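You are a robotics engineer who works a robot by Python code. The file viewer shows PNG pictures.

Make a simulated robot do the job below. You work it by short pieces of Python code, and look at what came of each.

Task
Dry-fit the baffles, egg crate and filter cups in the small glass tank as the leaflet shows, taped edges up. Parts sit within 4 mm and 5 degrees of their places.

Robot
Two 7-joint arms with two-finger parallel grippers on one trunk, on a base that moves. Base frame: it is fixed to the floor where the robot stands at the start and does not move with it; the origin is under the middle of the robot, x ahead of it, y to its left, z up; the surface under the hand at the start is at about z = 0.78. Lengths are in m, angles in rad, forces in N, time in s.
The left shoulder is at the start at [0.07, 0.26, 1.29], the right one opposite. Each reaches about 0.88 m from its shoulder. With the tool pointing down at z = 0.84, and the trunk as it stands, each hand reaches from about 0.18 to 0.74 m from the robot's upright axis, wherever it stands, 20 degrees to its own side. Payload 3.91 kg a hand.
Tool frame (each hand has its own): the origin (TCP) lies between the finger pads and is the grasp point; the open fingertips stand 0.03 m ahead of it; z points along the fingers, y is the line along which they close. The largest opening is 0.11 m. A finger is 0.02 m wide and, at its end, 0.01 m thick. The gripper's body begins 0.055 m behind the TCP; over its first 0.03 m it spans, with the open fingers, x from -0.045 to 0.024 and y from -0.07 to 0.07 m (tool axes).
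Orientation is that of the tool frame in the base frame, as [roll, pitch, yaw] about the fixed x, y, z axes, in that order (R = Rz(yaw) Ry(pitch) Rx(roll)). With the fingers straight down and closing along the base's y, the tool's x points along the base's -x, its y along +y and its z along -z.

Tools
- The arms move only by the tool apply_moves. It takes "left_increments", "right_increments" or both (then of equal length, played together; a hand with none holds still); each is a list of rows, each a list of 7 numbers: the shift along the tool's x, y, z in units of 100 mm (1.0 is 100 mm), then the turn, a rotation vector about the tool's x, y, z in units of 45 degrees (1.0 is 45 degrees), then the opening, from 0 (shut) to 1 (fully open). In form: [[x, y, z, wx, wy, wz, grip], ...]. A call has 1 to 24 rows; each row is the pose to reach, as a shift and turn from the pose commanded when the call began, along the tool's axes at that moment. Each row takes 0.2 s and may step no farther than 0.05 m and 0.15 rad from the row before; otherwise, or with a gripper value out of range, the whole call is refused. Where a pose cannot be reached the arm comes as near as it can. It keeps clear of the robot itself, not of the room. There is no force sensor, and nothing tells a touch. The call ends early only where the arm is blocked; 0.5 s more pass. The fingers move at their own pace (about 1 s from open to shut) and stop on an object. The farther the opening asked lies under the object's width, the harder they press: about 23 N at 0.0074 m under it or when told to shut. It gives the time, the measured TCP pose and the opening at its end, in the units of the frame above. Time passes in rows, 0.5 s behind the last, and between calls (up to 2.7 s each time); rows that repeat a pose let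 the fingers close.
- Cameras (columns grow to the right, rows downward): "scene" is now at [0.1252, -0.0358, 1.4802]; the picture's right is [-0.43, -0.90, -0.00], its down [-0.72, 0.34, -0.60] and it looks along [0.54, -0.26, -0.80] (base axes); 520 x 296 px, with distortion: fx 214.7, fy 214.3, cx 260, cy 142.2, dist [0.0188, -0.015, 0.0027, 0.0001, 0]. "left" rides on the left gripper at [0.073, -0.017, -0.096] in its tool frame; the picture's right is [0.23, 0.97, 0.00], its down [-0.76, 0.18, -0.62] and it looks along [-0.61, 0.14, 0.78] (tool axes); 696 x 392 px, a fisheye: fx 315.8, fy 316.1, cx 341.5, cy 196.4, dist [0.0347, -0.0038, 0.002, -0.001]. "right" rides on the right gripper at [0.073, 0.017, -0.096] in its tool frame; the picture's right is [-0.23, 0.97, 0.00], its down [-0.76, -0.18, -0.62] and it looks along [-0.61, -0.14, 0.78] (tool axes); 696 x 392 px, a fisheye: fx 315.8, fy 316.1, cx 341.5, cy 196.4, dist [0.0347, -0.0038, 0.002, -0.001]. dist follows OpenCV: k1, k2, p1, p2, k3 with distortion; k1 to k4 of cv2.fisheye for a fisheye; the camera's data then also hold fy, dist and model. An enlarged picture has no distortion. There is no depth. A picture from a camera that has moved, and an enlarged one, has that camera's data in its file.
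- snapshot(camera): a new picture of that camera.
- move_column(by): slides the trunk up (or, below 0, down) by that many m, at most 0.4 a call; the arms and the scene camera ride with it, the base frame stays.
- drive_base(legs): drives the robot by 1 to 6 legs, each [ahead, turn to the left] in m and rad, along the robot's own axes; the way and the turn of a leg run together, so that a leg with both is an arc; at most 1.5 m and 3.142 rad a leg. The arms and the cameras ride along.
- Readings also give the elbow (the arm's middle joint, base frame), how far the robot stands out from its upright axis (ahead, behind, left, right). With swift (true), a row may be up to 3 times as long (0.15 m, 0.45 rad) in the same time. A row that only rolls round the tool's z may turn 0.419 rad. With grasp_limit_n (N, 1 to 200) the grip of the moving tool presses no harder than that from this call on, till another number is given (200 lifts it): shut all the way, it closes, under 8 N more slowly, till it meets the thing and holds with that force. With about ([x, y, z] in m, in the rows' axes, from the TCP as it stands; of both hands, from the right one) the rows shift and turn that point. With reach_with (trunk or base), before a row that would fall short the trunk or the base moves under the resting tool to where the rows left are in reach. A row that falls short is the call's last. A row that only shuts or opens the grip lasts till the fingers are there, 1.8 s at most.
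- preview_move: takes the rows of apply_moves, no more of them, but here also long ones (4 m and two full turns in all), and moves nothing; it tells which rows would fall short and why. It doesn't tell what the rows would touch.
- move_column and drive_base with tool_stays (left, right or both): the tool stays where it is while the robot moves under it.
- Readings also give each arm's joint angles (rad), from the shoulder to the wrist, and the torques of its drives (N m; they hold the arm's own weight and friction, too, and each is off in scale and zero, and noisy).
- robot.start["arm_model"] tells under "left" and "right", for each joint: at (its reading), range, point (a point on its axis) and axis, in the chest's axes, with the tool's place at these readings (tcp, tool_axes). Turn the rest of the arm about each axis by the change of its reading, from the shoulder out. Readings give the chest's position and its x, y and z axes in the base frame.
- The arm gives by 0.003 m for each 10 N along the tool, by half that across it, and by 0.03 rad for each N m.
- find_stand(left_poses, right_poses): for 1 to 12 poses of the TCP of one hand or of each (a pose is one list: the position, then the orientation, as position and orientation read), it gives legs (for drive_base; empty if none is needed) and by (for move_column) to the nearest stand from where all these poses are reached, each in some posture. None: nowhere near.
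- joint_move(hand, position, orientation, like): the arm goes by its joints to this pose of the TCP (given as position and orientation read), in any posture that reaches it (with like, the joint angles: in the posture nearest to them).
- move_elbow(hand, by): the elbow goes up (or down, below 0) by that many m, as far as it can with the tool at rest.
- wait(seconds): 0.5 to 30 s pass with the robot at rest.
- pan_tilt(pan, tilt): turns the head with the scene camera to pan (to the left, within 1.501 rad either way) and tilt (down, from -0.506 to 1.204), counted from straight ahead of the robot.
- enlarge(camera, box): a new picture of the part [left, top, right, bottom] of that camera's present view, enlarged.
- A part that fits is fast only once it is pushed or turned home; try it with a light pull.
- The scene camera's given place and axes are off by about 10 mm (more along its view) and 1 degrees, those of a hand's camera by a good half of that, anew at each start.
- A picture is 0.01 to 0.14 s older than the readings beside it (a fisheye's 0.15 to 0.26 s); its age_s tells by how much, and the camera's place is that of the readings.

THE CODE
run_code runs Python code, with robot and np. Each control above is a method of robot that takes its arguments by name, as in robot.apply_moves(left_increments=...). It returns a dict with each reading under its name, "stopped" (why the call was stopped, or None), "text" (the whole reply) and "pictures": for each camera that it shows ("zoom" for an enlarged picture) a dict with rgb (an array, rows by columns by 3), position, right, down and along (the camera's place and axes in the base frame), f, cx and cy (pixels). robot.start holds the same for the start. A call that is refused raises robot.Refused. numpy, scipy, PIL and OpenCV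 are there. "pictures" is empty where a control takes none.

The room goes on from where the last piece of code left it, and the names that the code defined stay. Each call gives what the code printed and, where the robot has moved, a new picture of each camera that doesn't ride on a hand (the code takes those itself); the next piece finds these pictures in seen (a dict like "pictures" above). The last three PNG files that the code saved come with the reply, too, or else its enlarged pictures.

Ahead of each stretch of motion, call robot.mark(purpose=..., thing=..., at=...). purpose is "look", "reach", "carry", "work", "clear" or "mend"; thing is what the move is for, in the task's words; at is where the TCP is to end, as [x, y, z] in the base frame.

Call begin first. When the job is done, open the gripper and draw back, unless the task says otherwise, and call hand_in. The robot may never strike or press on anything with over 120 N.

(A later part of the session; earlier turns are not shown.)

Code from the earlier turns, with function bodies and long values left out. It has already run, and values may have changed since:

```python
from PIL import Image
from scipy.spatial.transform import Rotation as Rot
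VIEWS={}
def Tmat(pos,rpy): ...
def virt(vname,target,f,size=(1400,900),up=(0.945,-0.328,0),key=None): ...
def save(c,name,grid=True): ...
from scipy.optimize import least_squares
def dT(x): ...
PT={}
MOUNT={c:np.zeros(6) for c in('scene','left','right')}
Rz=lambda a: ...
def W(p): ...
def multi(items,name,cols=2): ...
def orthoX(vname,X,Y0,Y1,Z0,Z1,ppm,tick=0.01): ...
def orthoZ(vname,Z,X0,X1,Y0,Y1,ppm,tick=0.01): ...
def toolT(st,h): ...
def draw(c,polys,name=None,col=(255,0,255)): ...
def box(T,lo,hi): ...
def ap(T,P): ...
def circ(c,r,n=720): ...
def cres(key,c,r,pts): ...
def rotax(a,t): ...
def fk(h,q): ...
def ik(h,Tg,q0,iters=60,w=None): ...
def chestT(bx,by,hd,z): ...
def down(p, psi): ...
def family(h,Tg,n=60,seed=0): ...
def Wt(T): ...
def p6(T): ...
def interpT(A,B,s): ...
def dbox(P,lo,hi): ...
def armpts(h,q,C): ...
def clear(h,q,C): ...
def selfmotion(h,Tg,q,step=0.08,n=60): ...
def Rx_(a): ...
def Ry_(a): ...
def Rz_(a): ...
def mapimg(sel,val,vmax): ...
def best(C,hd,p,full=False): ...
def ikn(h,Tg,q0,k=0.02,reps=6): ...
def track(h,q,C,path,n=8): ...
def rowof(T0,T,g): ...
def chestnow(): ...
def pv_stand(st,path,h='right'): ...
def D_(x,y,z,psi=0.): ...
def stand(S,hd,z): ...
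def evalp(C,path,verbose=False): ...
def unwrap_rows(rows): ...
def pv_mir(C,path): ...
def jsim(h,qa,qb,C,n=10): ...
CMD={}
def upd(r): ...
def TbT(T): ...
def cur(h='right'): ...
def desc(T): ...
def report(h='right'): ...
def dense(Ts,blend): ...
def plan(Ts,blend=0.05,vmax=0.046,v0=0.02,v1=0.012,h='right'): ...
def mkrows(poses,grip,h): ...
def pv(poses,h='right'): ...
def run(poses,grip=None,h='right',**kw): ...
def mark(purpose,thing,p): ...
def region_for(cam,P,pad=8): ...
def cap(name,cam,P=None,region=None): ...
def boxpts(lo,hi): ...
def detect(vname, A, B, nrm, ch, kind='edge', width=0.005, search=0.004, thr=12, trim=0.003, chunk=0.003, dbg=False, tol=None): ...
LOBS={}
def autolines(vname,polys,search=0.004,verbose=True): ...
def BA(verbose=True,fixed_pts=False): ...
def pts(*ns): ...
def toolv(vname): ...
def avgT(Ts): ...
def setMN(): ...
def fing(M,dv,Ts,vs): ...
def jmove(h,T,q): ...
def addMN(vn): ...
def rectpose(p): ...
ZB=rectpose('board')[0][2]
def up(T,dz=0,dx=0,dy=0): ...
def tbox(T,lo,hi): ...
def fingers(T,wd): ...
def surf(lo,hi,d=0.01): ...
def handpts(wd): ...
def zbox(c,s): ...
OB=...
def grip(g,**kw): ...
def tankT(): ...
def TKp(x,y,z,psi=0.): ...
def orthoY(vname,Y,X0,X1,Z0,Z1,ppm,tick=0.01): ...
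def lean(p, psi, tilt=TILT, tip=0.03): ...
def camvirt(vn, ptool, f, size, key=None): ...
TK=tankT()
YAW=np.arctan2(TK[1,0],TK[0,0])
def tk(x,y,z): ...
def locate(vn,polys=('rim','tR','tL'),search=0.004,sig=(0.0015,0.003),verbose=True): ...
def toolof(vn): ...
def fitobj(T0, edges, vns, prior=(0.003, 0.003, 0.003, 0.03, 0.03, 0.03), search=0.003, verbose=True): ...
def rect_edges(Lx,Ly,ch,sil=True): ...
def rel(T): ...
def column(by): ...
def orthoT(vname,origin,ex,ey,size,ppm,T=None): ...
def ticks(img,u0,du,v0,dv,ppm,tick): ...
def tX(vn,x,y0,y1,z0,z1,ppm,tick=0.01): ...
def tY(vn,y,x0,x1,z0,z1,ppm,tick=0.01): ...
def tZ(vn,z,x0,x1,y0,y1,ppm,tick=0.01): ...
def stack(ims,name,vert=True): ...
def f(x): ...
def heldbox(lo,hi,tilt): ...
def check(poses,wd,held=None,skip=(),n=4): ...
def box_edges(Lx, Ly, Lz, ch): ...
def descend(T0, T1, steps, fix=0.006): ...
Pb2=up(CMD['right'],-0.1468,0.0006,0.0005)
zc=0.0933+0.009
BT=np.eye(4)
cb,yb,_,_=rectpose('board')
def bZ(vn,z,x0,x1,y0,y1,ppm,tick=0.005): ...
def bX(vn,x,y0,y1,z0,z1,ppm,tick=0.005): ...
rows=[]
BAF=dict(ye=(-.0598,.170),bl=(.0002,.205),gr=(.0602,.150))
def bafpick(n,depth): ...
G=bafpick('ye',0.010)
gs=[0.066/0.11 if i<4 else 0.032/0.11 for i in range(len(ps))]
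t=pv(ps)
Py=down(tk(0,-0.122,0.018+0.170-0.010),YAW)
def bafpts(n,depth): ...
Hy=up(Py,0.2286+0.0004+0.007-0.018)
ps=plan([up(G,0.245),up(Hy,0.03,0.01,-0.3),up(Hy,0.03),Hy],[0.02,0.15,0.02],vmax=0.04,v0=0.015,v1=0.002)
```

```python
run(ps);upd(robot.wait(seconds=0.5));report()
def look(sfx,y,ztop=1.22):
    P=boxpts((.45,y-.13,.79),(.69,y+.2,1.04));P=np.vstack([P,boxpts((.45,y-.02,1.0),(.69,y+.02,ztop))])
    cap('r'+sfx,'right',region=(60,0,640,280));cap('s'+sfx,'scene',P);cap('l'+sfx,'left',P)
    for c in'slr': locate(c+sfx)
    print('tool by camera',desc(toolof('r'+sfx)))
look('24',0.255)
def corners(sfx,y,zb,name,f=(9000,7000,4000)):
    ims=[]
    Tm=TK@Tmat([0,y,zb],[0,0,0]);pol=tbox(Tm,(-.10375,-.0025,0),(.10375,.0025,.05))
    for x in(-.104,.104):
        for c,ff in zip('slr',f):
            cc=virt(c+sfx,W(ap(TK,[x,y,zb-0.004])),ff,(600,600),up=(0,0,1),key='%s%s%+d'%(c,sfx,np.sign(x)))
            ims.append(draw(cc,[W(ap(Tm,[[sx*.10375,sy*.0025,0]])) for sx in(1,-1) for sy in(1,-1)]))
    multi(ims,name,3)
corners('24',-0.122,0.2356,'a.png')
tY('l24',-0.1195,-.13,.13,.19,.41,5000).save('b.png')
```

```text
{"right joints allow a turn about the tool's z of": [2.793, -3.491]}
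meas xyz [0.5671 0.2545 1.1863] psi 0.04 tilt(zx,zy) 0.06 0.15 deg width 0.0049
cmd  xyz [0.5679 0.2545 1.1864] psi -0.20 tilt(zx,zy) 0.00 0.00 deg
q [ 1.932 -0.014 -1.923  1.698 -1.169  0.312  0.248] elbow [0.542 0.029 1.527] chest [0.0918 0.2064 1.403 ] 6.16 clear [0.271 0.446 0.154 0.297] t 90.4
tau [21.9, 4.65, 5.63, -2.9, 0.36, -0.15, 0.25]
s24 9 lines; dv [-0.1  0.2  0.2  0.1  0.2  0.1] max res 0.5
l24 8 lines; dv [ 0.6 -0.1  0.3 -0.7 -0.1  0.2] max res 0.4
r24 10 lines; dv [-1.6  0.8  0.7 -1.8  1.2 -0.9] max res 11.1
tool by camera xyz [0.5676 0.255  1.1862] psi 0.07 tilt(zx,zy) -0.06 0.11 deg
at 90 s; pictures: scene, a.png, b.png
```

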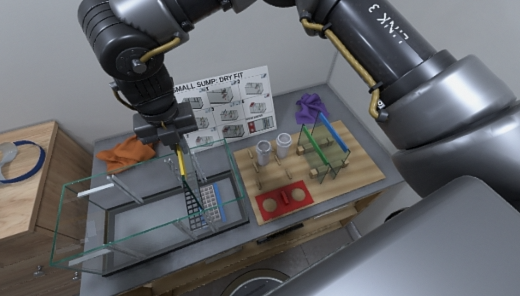

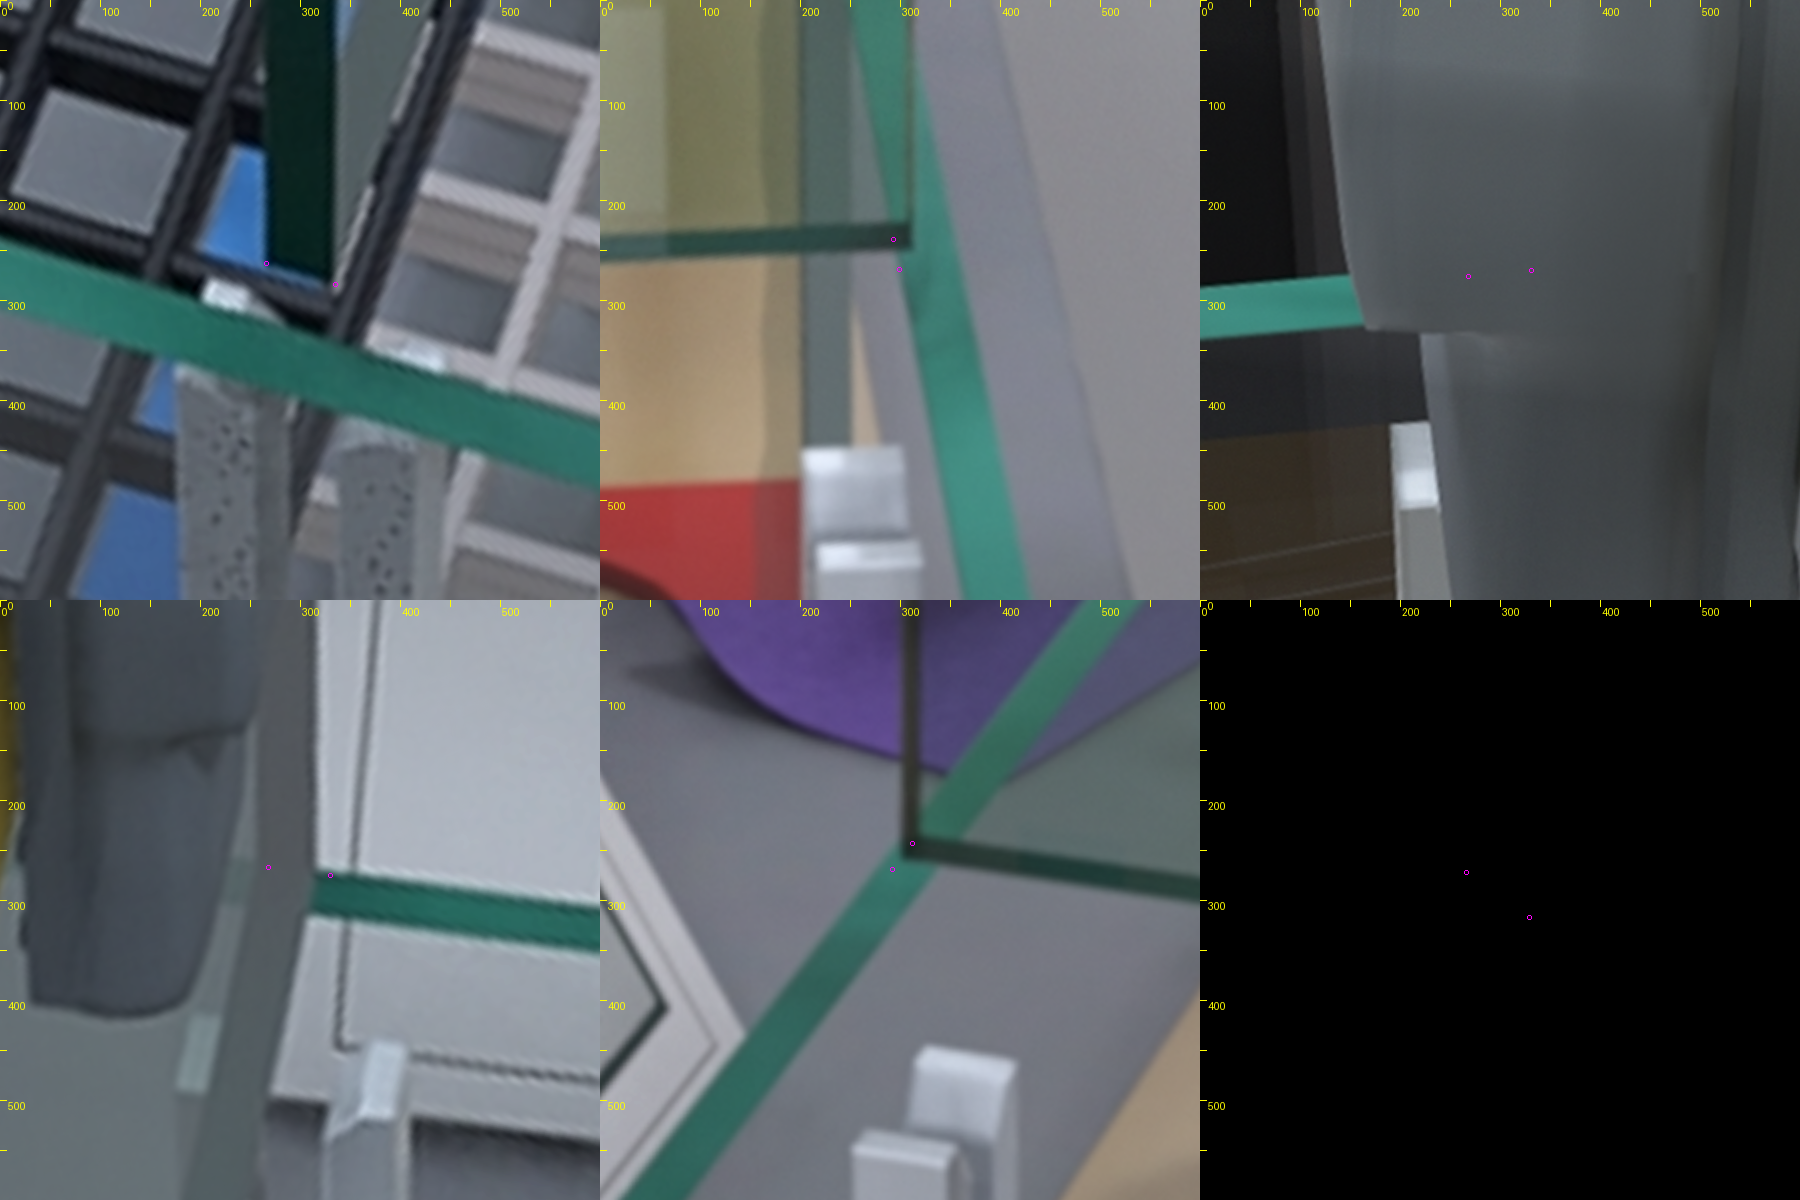

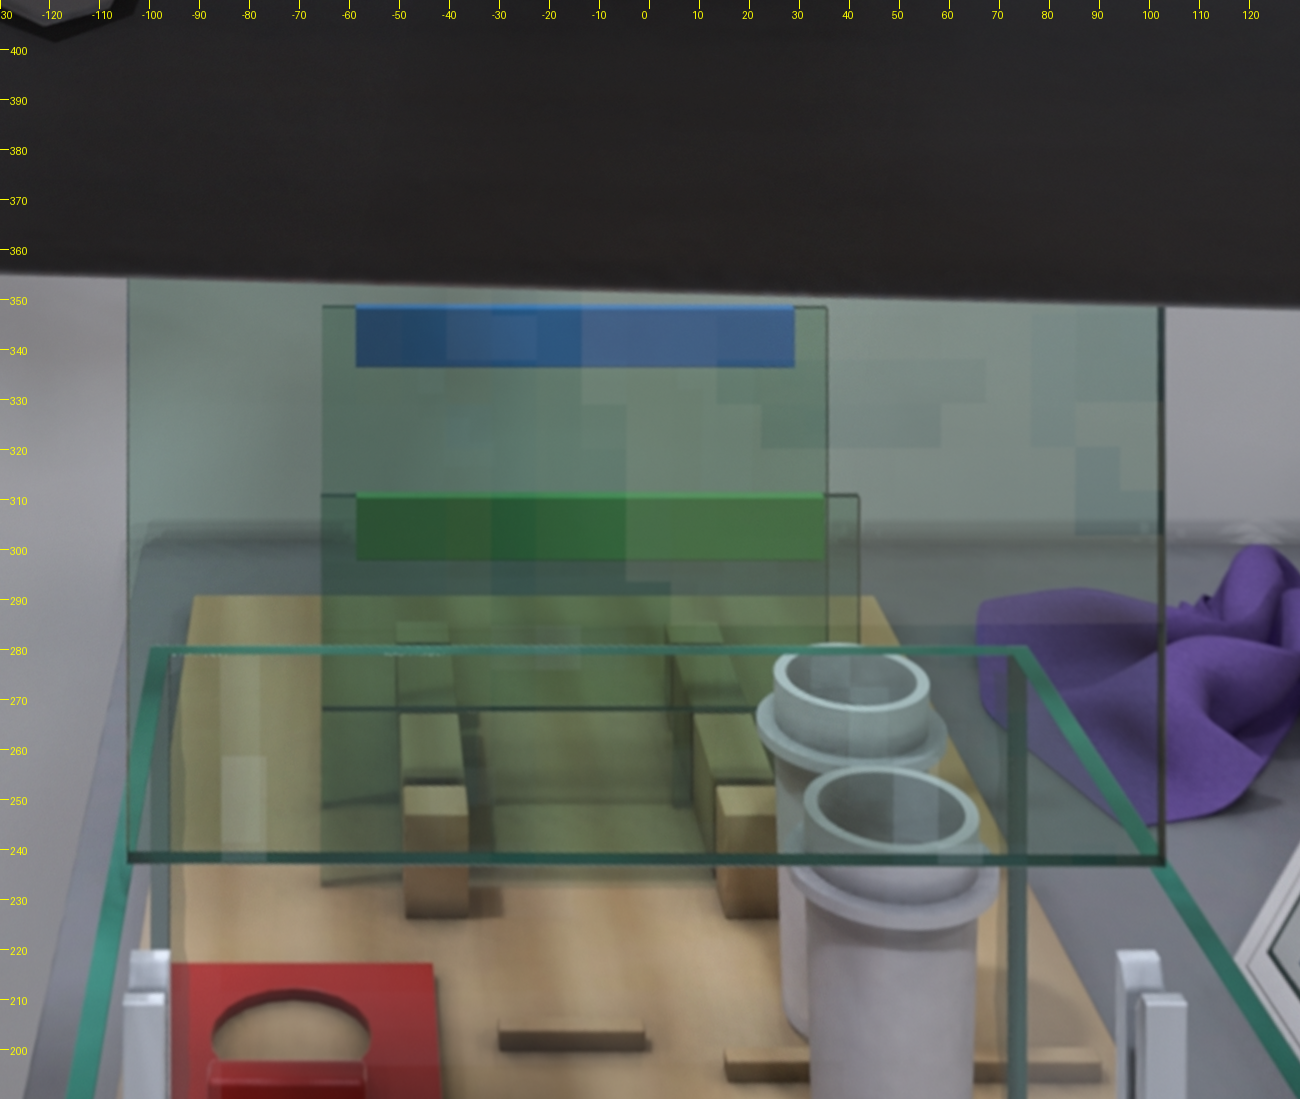

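```python
def adj(T,dz=0,dx=0,dy=0,dpsi=0,drx=0,dry=0,about=None):
    # small turn (degrees, table axes) about a point, then a shift
    R=Rot.from_euler('xyz',[drx,dry,dpsi],degrees=True).as_matrix();p=T[:3,3] if about is None else np.array(about)
    N=np.eye(4);N[:3,:3]=R@T[:3,:3];N[:3,3]=p+R@(T[:3,3]-p)+[dx,dy,dz];return N
T1=adj(CMD['right'],-0.036,0.0005,-0.0005,-0.27)
ps=descend(CMD['right'],T1,[3,4,5,6,6,6,4,2],fix=0.003);run(ps);report()
look('25',0.255)
corners('25',-0.122,0.201,'a.png')
tY('l25',-0.1195,-.13,.13,.17,.41,5000).save('b.png')
```

```text
{"right joints allow a turn about the tool's z of": [2.793, -3.491]}
meas xyz [0.5682 0.2548 1.1504] psi -0.47 tilt(zx,zy) -0.00 -0.09 deg width 0.0049
cmd  xyz [0.5684 0.254  1.1504] psi -0.47 tilt(zx,zy) 0.00 0.00 deg
q [ 1.866 -0.03  -1.974  1.686 -1.131  0.248  0.255] elbow [0.545 0.034 1.504] chest [0.0919 0.2069 1.4051] 6.15 clear [0.237 0.446 0.155 0.335] t 92.2
tau [23.23, 2.96, 5.51, -2.61, 0.37, -0.05, 0.3]
s25 11 lines; dv [-0.1  0.1  0.1 -0.   0.2  0.2] max res 0.5
l25 8 lines; dv [ 0.7  1.1  0.5 -0.4  0.1  0.5] max res 0.4
r25 10 lines; dv [ 1.3  0.6 -0.5 -0.9 -2.  -1.4] max res 3.0
tool by camera xyz [0.5678 0.2546 1.1514] psi -0.44 tilt(zx,zy) 0.01 0.02 deg
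at 92 s; pictures: scene, a.png, b.png
```

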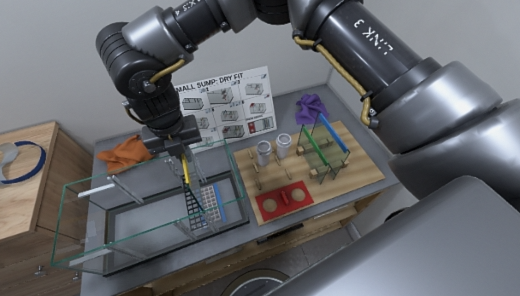

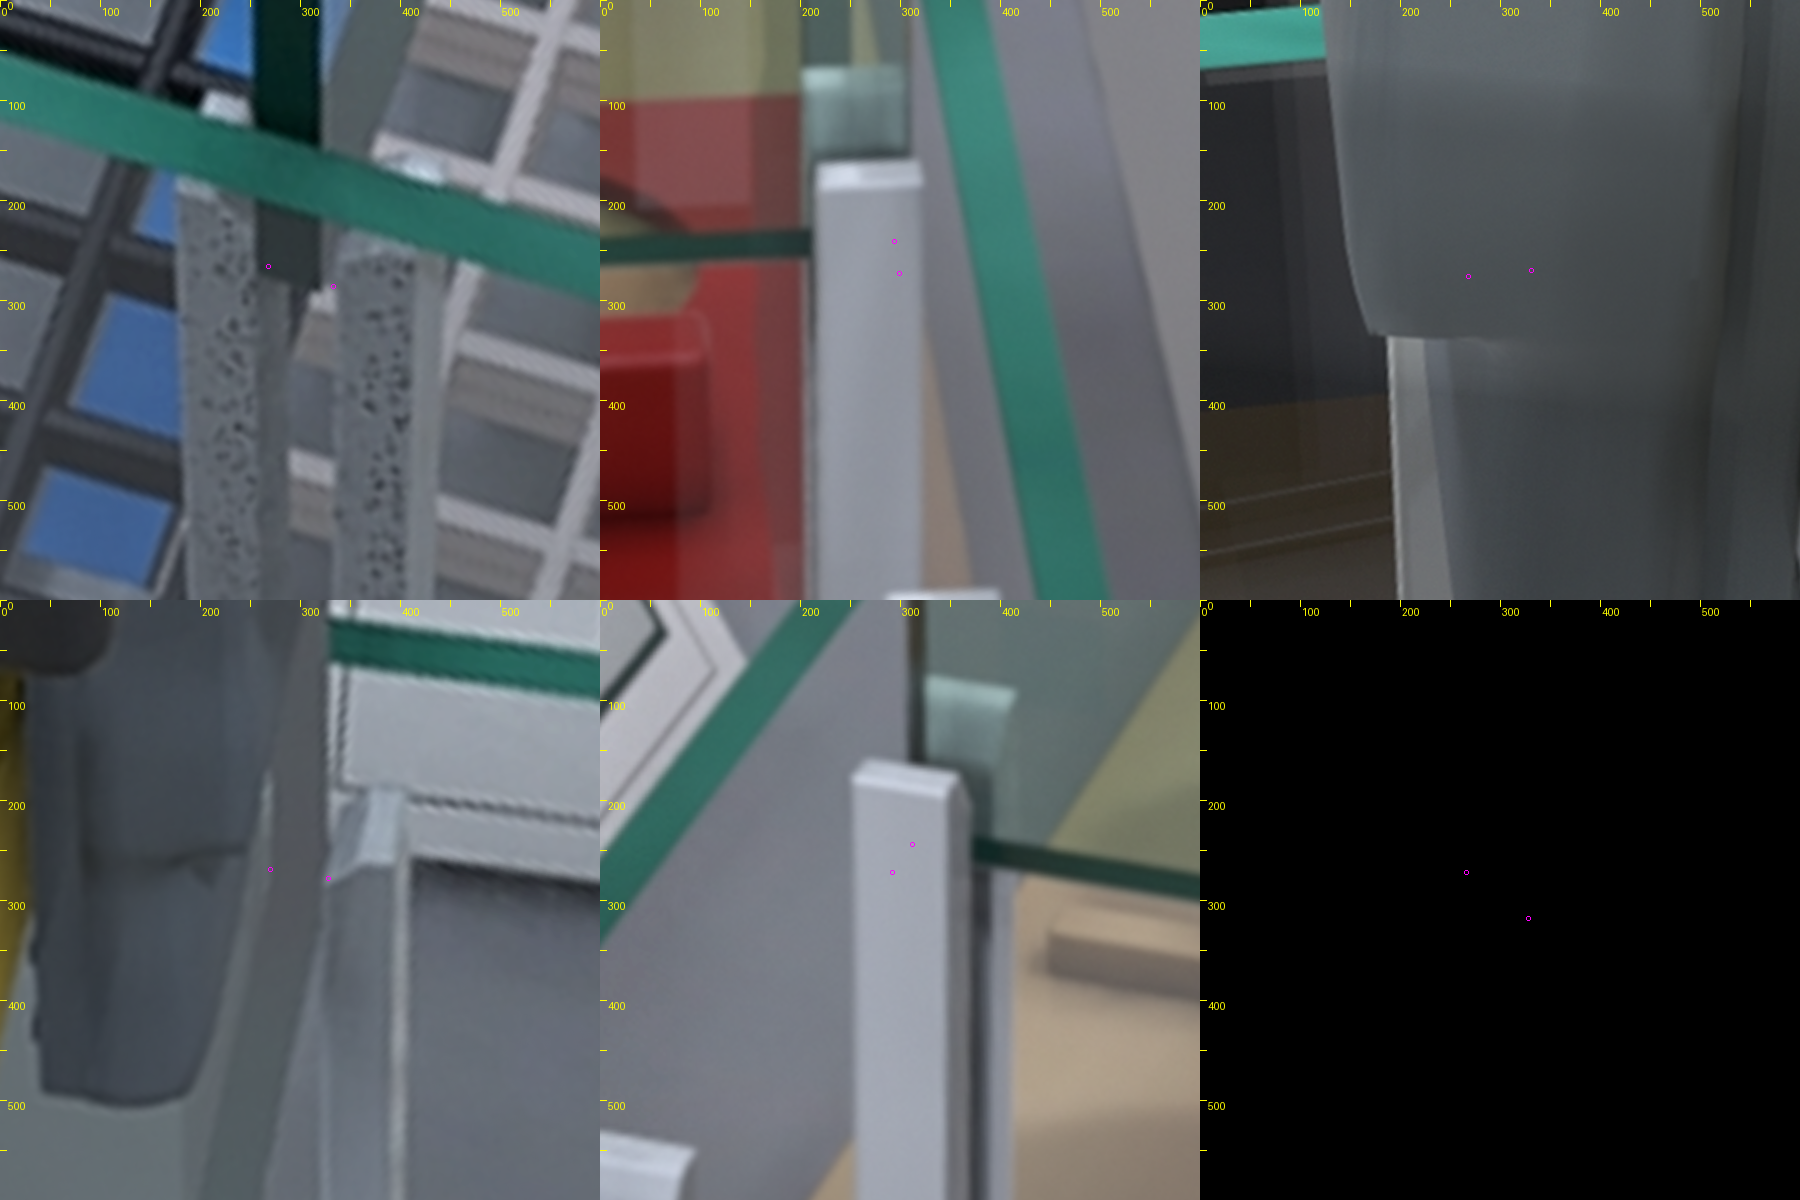

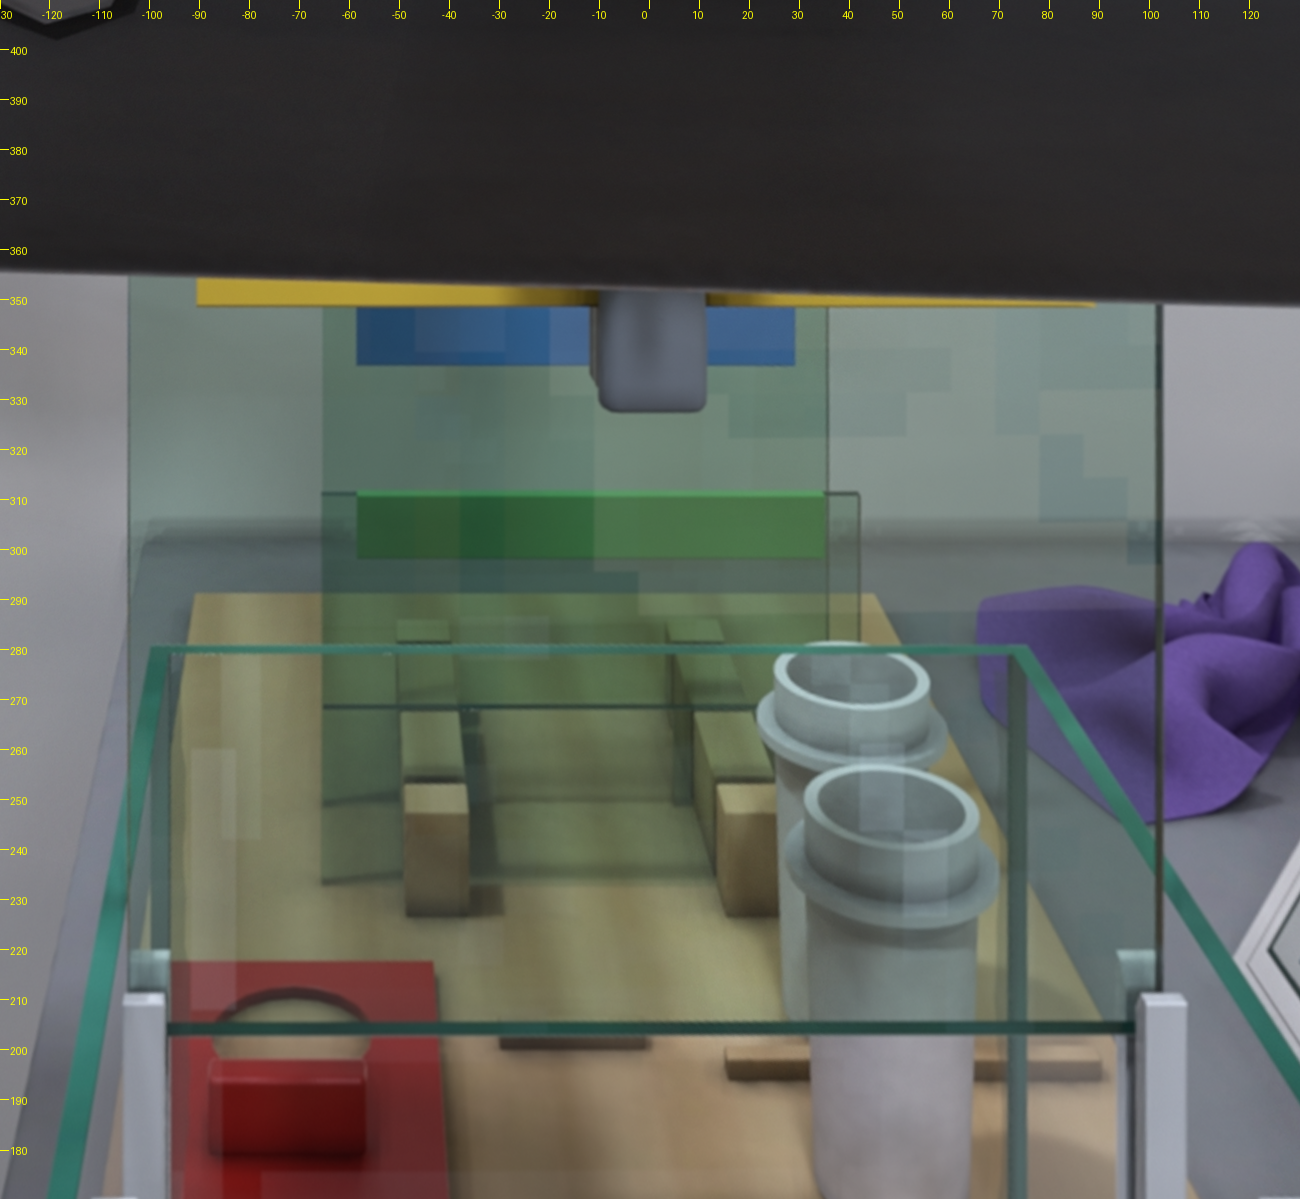

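```python
T2=adj(CMD['right'],0.966-CMD['right'][2,3],0.0004,-0.0002,0.2)
ps=descend(CMD['right'],T2,[8,14,20,22,22,22,22,20,15,10,6,3,1.5],fix=0.02);print(pv(ps));run(ps);report()
look('26',0.255,1.05)
tY('l26',-0.1195,-.13,.13,-.01,.26,5000).save('b.png')
draw(virt('s26',W(tk(0,-.122,0.1)),3500,(900,1200)),tbox(TK@Tmat([0,-.122,.0176],[0,0,0]),(-.10375,-.0025,0),(.10375,.0025,.17)),'a.png');
```

```text
every row is in reach
{"right joints allow a turn about the tool's z of": [3.142, -3.316]}
meas xyz [0.5681 0.2548 0.9669] psi -0.41 tilt(zx,zy) 0.11 -0.09 deg width 0.0049
cmd  xyz [0.5688 0.2538 0.966 ] psi -0.27 tilt(zx,zy) 0.00 0.00 deg
q [ 1.513 -0.108 -2.18   1.429 -0.965  0.021  0.105] elbow [0.552 0.062 1.362] chest [0.0915 0.2059 1.4043] 6.16 clear [0.084 0.445 0.159 0.293] t 94.9
tau [21.98, -0.93, 4.82, -1.22, 0.35, -0.22, 0.26]
s26 10 lines; dv [-0.   0.2  0.1  0.   0.2  0.1] max res 0.4
l26 8 lines; dv [ 0.8  0.   0.6 -0.5 -0.1  0. ] max res 0.3
r26 3 lines; dv [-0.4  0.5 -0.1 -0.4 -0.7  0.3] max res 0.2
tool by camera xyz [0.5686 0.2539 0.9674] psi -0.26 tilt(zx,zy) -0.04 0.10 deg
at 95 s; pictures: scene, b.png, a.png
```

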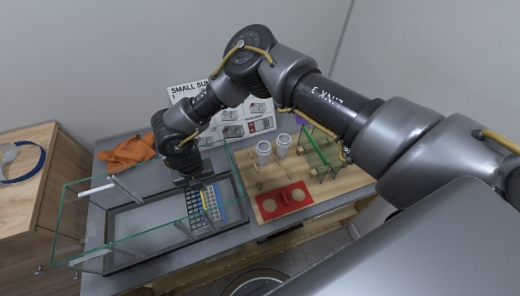

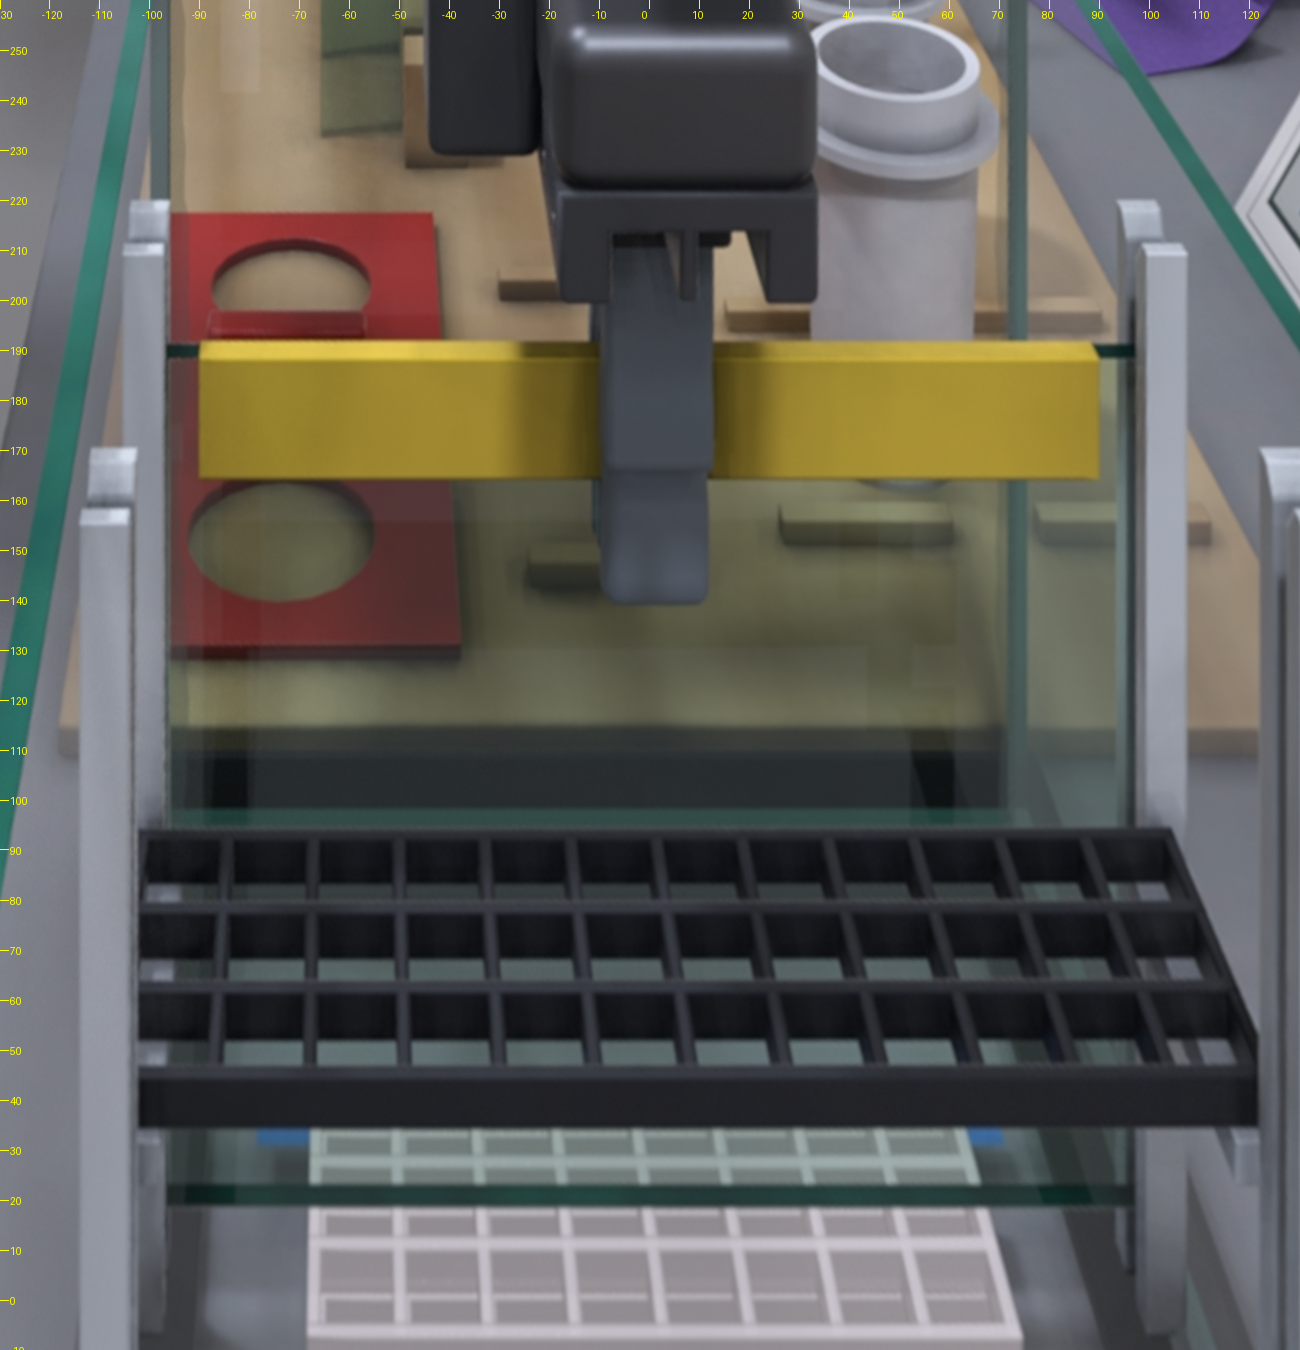

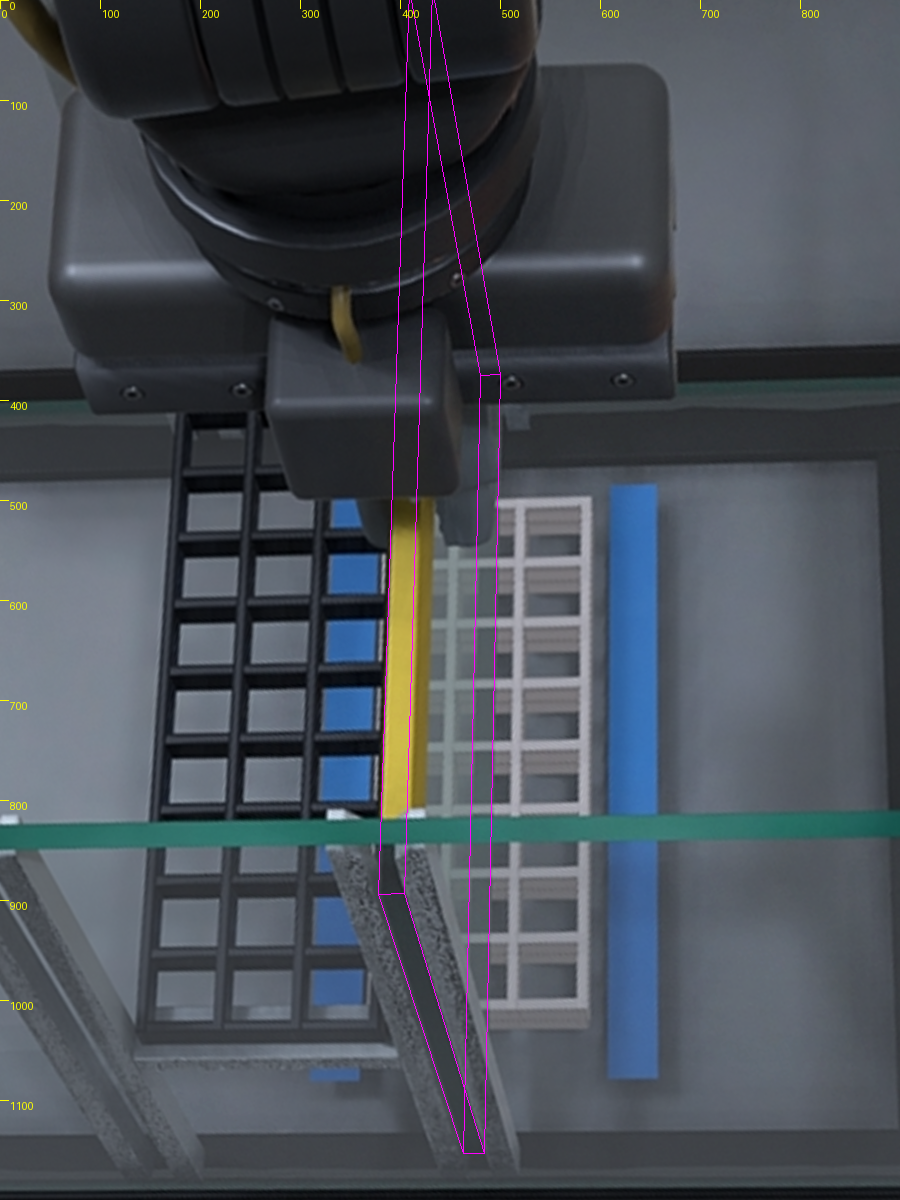

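```python
mark('clear','yellow baffle',up(T2,0.11)[:3,3]);grip(0.030/0.11)
OB['ye']=((.464,.252,.80),(.673,.258,.978))
G=bafpick('gr',-0.004);print(desc(G))
ps=plan([up(T2,0.125),up(G,0.135),G],[0.05,0.06],vmax=0.0495,v0=0.018,v1=0.004)
check(ps,0.030);t=pv(ps);print(t)
if t.startswith('every'):
    mark('reach','green baffle',G[:3,3]);run(ps);report()
    v=cap('r27','right',region=(150,0,560,280));addMN('r27');v=cap('s27','scene',boxpts((.45,.14,.79),(.69,.5,1.04)));v=cap('l27','left',boxpts((.45,.14,.79),(.69,.5,1.04)))
    locate('s27');locate('l27')
    save(camvirt('r27',(0.0,0,.0),900,(900,1000)),'a.png');tY('l27',-0.1195,-.13,.13,-.01,.22,5000).save('b.png')
```

```text
{"right joints allow a turn about the tool's z of": [3.142, -3.316]}
width 0.0301
xyz [ 0.5998 -0.1828  0.9418] psi -0.20 tilt(zx,zy) 0.00 0.00 deg
rows 17 near: ['body/bl 4@16', 'fing/gr 10@14', 'fing/ye 11@0', 'fing/bl 23@14', 'cam/wallB 34@0', 'cam/bl 34@16']
every row is in reach
{"right joints allow a turn about the tool's z of": [4.014, -2.269]}
meas xyz [ 0.5988 -0.1816  0.9416] psi -0.13 tilt(zx,zy) 0.11 0.03 deg width 0.0301
cmd  xyz [ 0.5998 -0.1828  0.9418] psi -0.20 tilt(zx,zy) 0.00 0.00 deg
q [ 1.431  0.925 -2.126  1.599 -0.904 -0.101 -0.796] elbow [ 0.462 -0.306  1.353] chest [0.09   0.2058 1.4042] 6.15 clear [0.278 0.186 0.159 0.44 ] t 99.6
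tau [16.18, 1.88, 4.1, 0.07, 0.43, -0.21, 0.3]
s27 11 lines; dv [ 0.5 -0.1  0.  -0.1 -0.6 -0.1] max res 7.4
l27 8 lines; dv [ 1.7  0.5  1.4 -0.7 -0.   0.1] max res 0.3
at 100 s; pictures: scene, a.png, b.png
```

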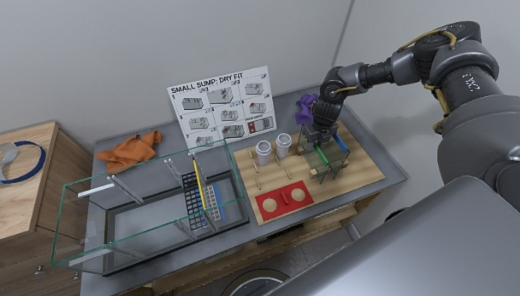

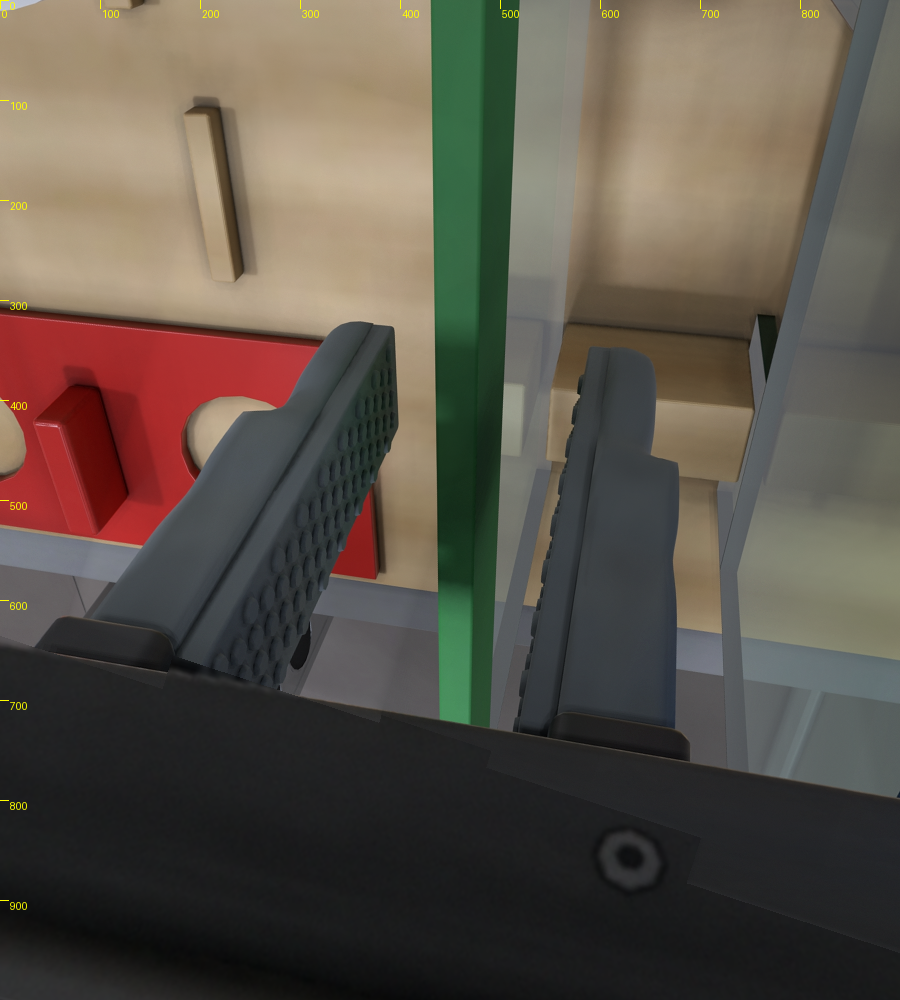

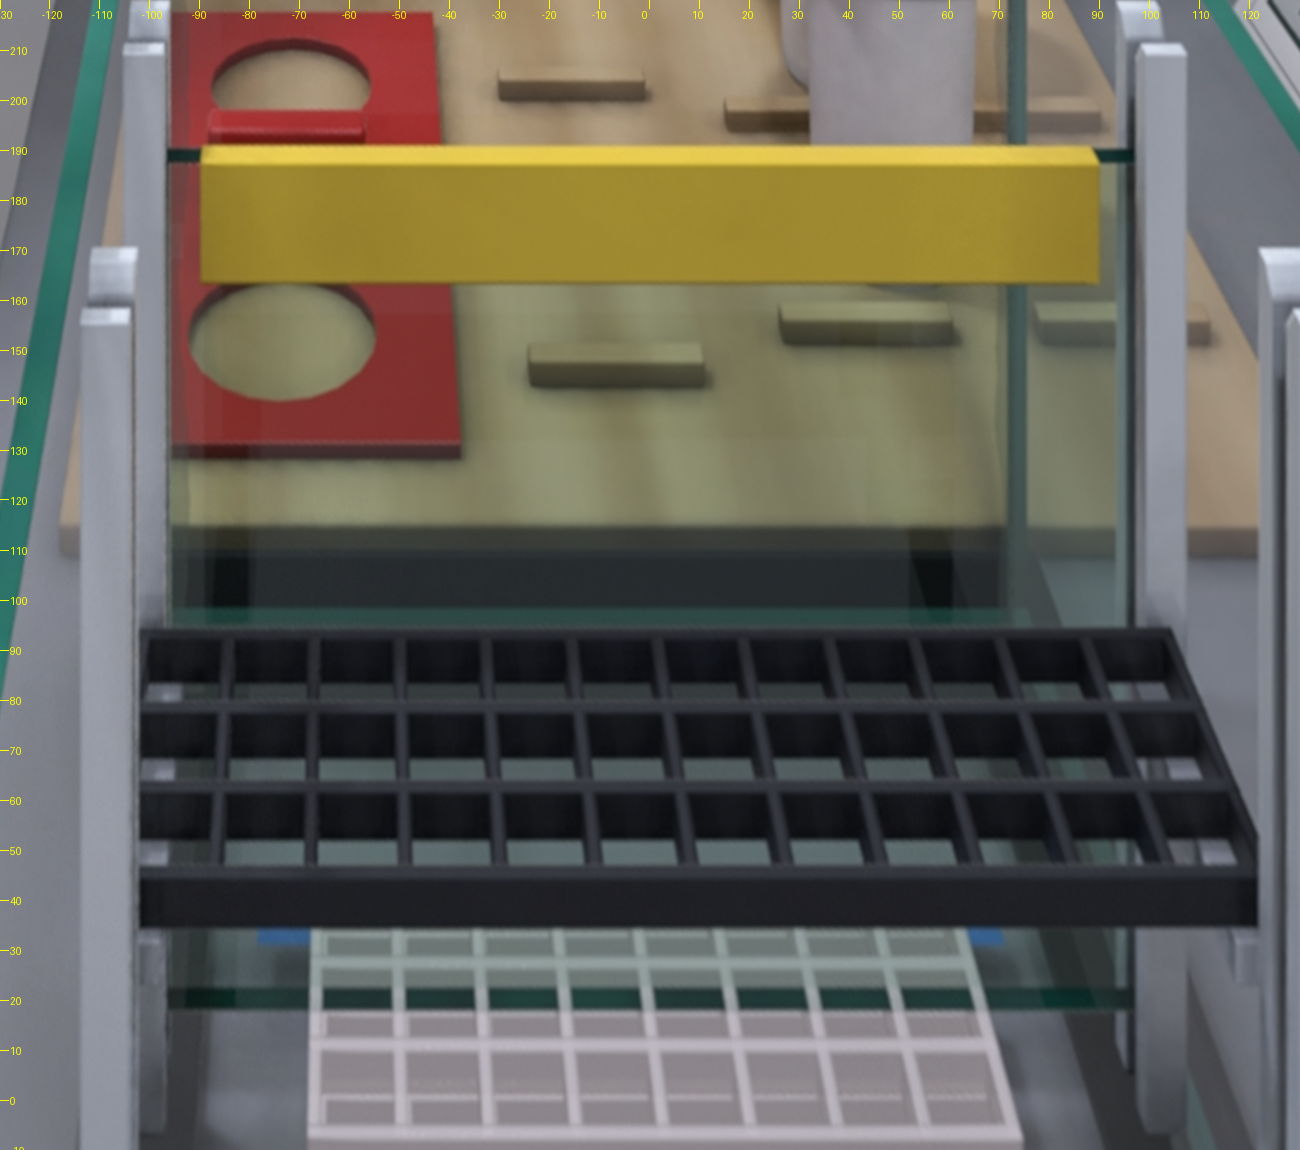

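```python
grip(0.0)
v=cap('r28','right',region=(250,0,450,260))
Pg=down(tk(0,-0.0461,0.150+0.004),YAW)
mark('carry','green baffle',Pg[:3,3])
ps=plan([up(G,0.022)],v0=0.008,v1=0.008);run(ps);report()
v=cap('r29','right',region=(250,0,450,260))
multi([camvirt('r28',(-0.03,0,.06),1500,(700,1100)),camvirt('r29',(-0.03,0,.06),1500,(700,1100))],'a.png')
Hg=up(Pg,0.2286+0.0004+0.006)
ps=plan([up(G,0.2),up(Hg,0.035,0.01,-0.33),up(Hg,0.03),Hg],[0.05,0.1,0.02],vmax=0.04,v0=0.015,v1=0.002)
check(ps,0.005,bafpts('gr',-.004),skip=('gr','rack1','rack2'));print(pv(ps),desc(Hg))
```

```text
{"right joints allow a turn about the tool's z of": [4.014, -2.269]}
width 0.0051
{"right joints allow a turn about the tool's z of": [3.84, -2.269]}
meas xyz [ 0.6007 -0.1819  0.9637] psi -0.13 tilt(zx,zy) 0.00 0.03 deg width 0.0049
cmd  xyz [ 0.5998 -0.1828  0.9638] psi -0.20 tilt(zx,zy) 0.00 0.00 deg
q [ 1.48   0.948 -2.114  1.648 -0.958 -0.098 -0.775] elbow [ 0.458 -0.308  1.367] chest [0.0911 0.2053 1.4035] 6.16 clear [0.282 0.18  0.159 0.452] t 101.5
tau [17.81, 2.72, 4.93, -0.46, 0.53, 0.04, 0.27]
rows 21 near: ['fing/gr 0@0', 'held/wallF 6@20', 'held/wallB 7@20', 'held/railF331 21@20', 'held/railB331 21@20', 'body/bl 30@0']
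every row is in reach xyz [0.5682 0.3304 1.1794] psi -0.20 tilt(zx,zy) 0.00 0.00 deg
at 102 s; pictures: scene, a.png
```

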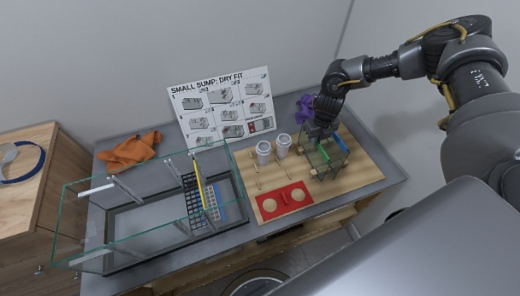

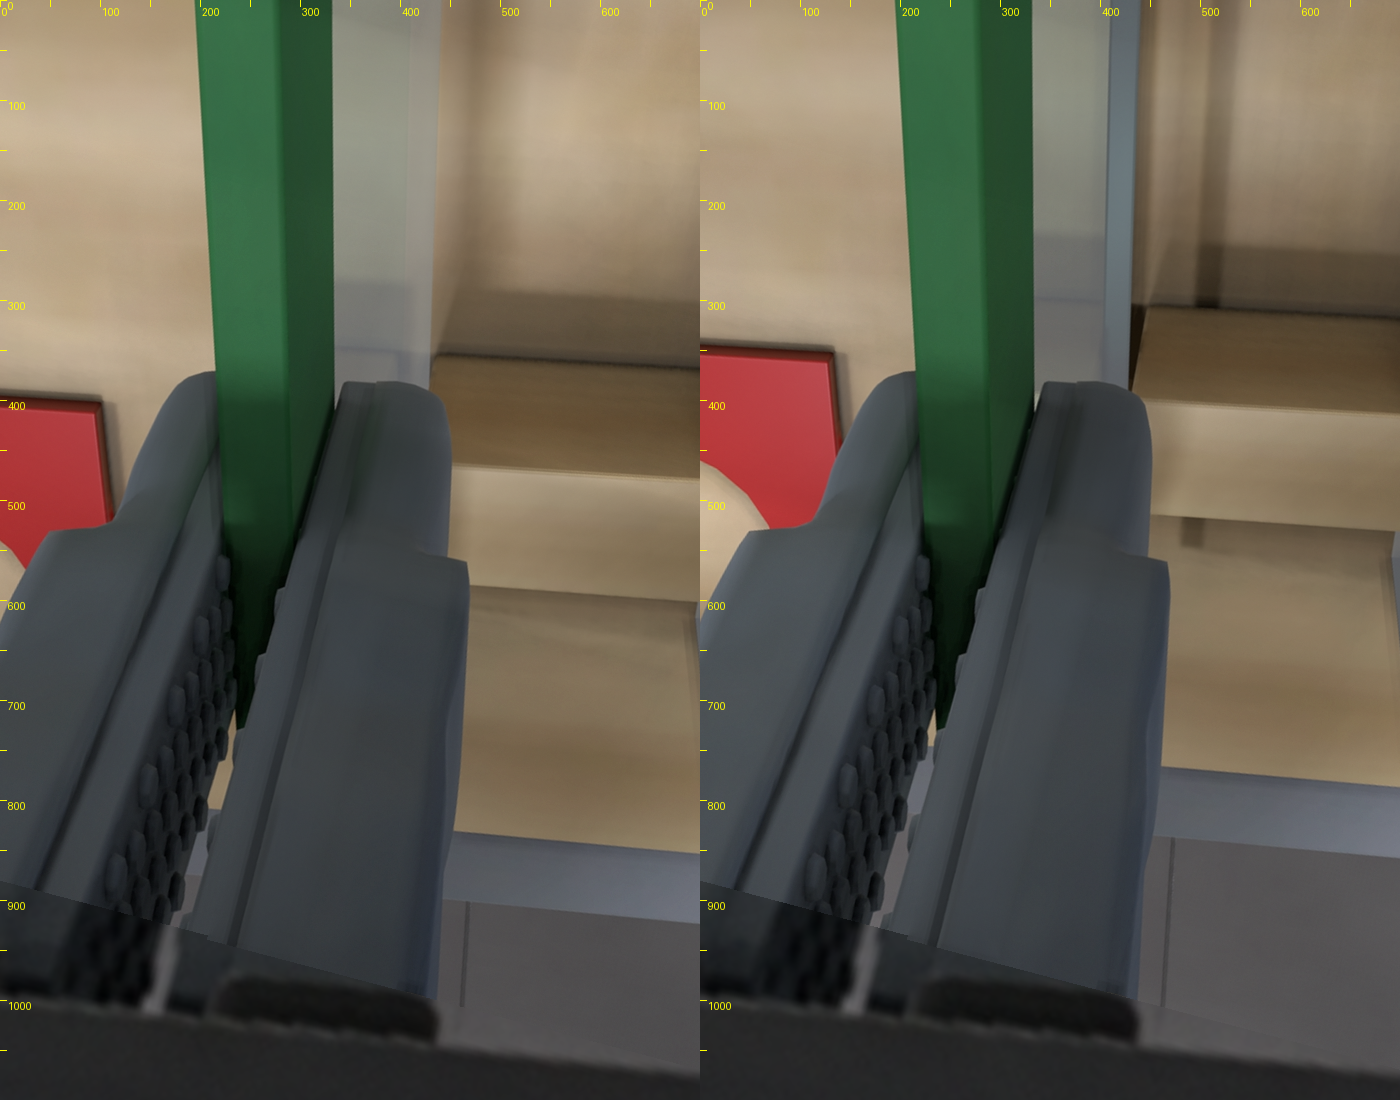

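```python
def locate(vn,polys=('rim','tR','tL'),search=0.004,sig=(0.0012,0.002),verbose=True):
    v=VIEWS[vn]
    for it in range(2):
        autolines(vn,polys,search if it==0 else 0.002,False)
        ks=[k for k in LOBS if k[0]==vn];L={k:LOBS.pop(k) for k in ks}
        while True:
            def res(x):
                T=v['T']@dT(x)@dT(MOUNT[v['cam']]);r=[]
                for k in ks:
                    nn=np.cross(PT[k[1]]-T[:3,3],PT[k[2]]-T[:3,3]);nn/=np.linalg.norm(nn)
                    r+=[(T[:3,:3]@d)@nn*1800/(0.6 if L[k]['n']>8 else 1.2) for d in L[k]['rays']]
                return np.r_[r,x[:3]/sig[0],x[3:]/sig[1]]
            s=least_squares(res,np.zeros(6),x_scale=0.001,loss='soft_l1',f_scale=1.0)
            e=np.abs(s.fun[:-6])
            if len(ks)>3 and e.max()>1.8: ks.pop(int(np.argmax(e))//2)
            else: break
        v['dv']=s.x;v['Tc']=v['T']@dT(s.x)@dT(MOUNT[v['cam']]);v['L']={k:L[k] for k in ks}
    if verbose: print(vn,len(ks),'lines; dv',(s.x*1000).round(1),'max res',e.max().round(1) if ks else None)
run(ps);upd(robot.wait(seconds=0.5));report()
look('30',0.331)
corners('30',-0.0461,0.2358,'a.png')
tY('l30',-0.0436,-.13,.13,.19,.37,6000).save('b.png')
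```

```text
{"right joints allow a turn about the tool's z of": [2.793, -2.443]}
meas xyz [0.5673 0.3308 1.179 ] psi -0.24 tilt(zx,zy) 0.00 0.03 deg width 0.0049
cmd  xyz [0.5682 0.3304 1.1794] psi -0.20 tilt(zx,zy) 0.00 0.00 deg
q [ 1.902 -0.222 -1.936  1.429 -1.178  0.379  0.209] elbow [0.519 0.105 1.51 ] chest [0.0916 0.2068 1.4041] 6.16 clear [0.264 0.446 0.142 0.179] t 106.6
tau [21.57, 5.52, 4.61, -3.19, 0.39, -0.16, 0.26]
s30 11 lines; dv [ 0.4 -0.1 -0.2 -0.2 -0.3  0.3] max res 0.9
l30 8 lines; dv [ 0.3 -0.4 -0.1  0.8 -0.4 -0.1] max res 0.3
r30 8 lines; dv [-0.2  0.9  0.5 -0.7 -0.8  0.5] max res 1.3
tool by camera xyz [0.5671 0.3308 1.1796] psi -0.26 tilt(zx,zy) -0.02 0.06 deg
at 107 s; pictures: scene, a.png, b.png
```

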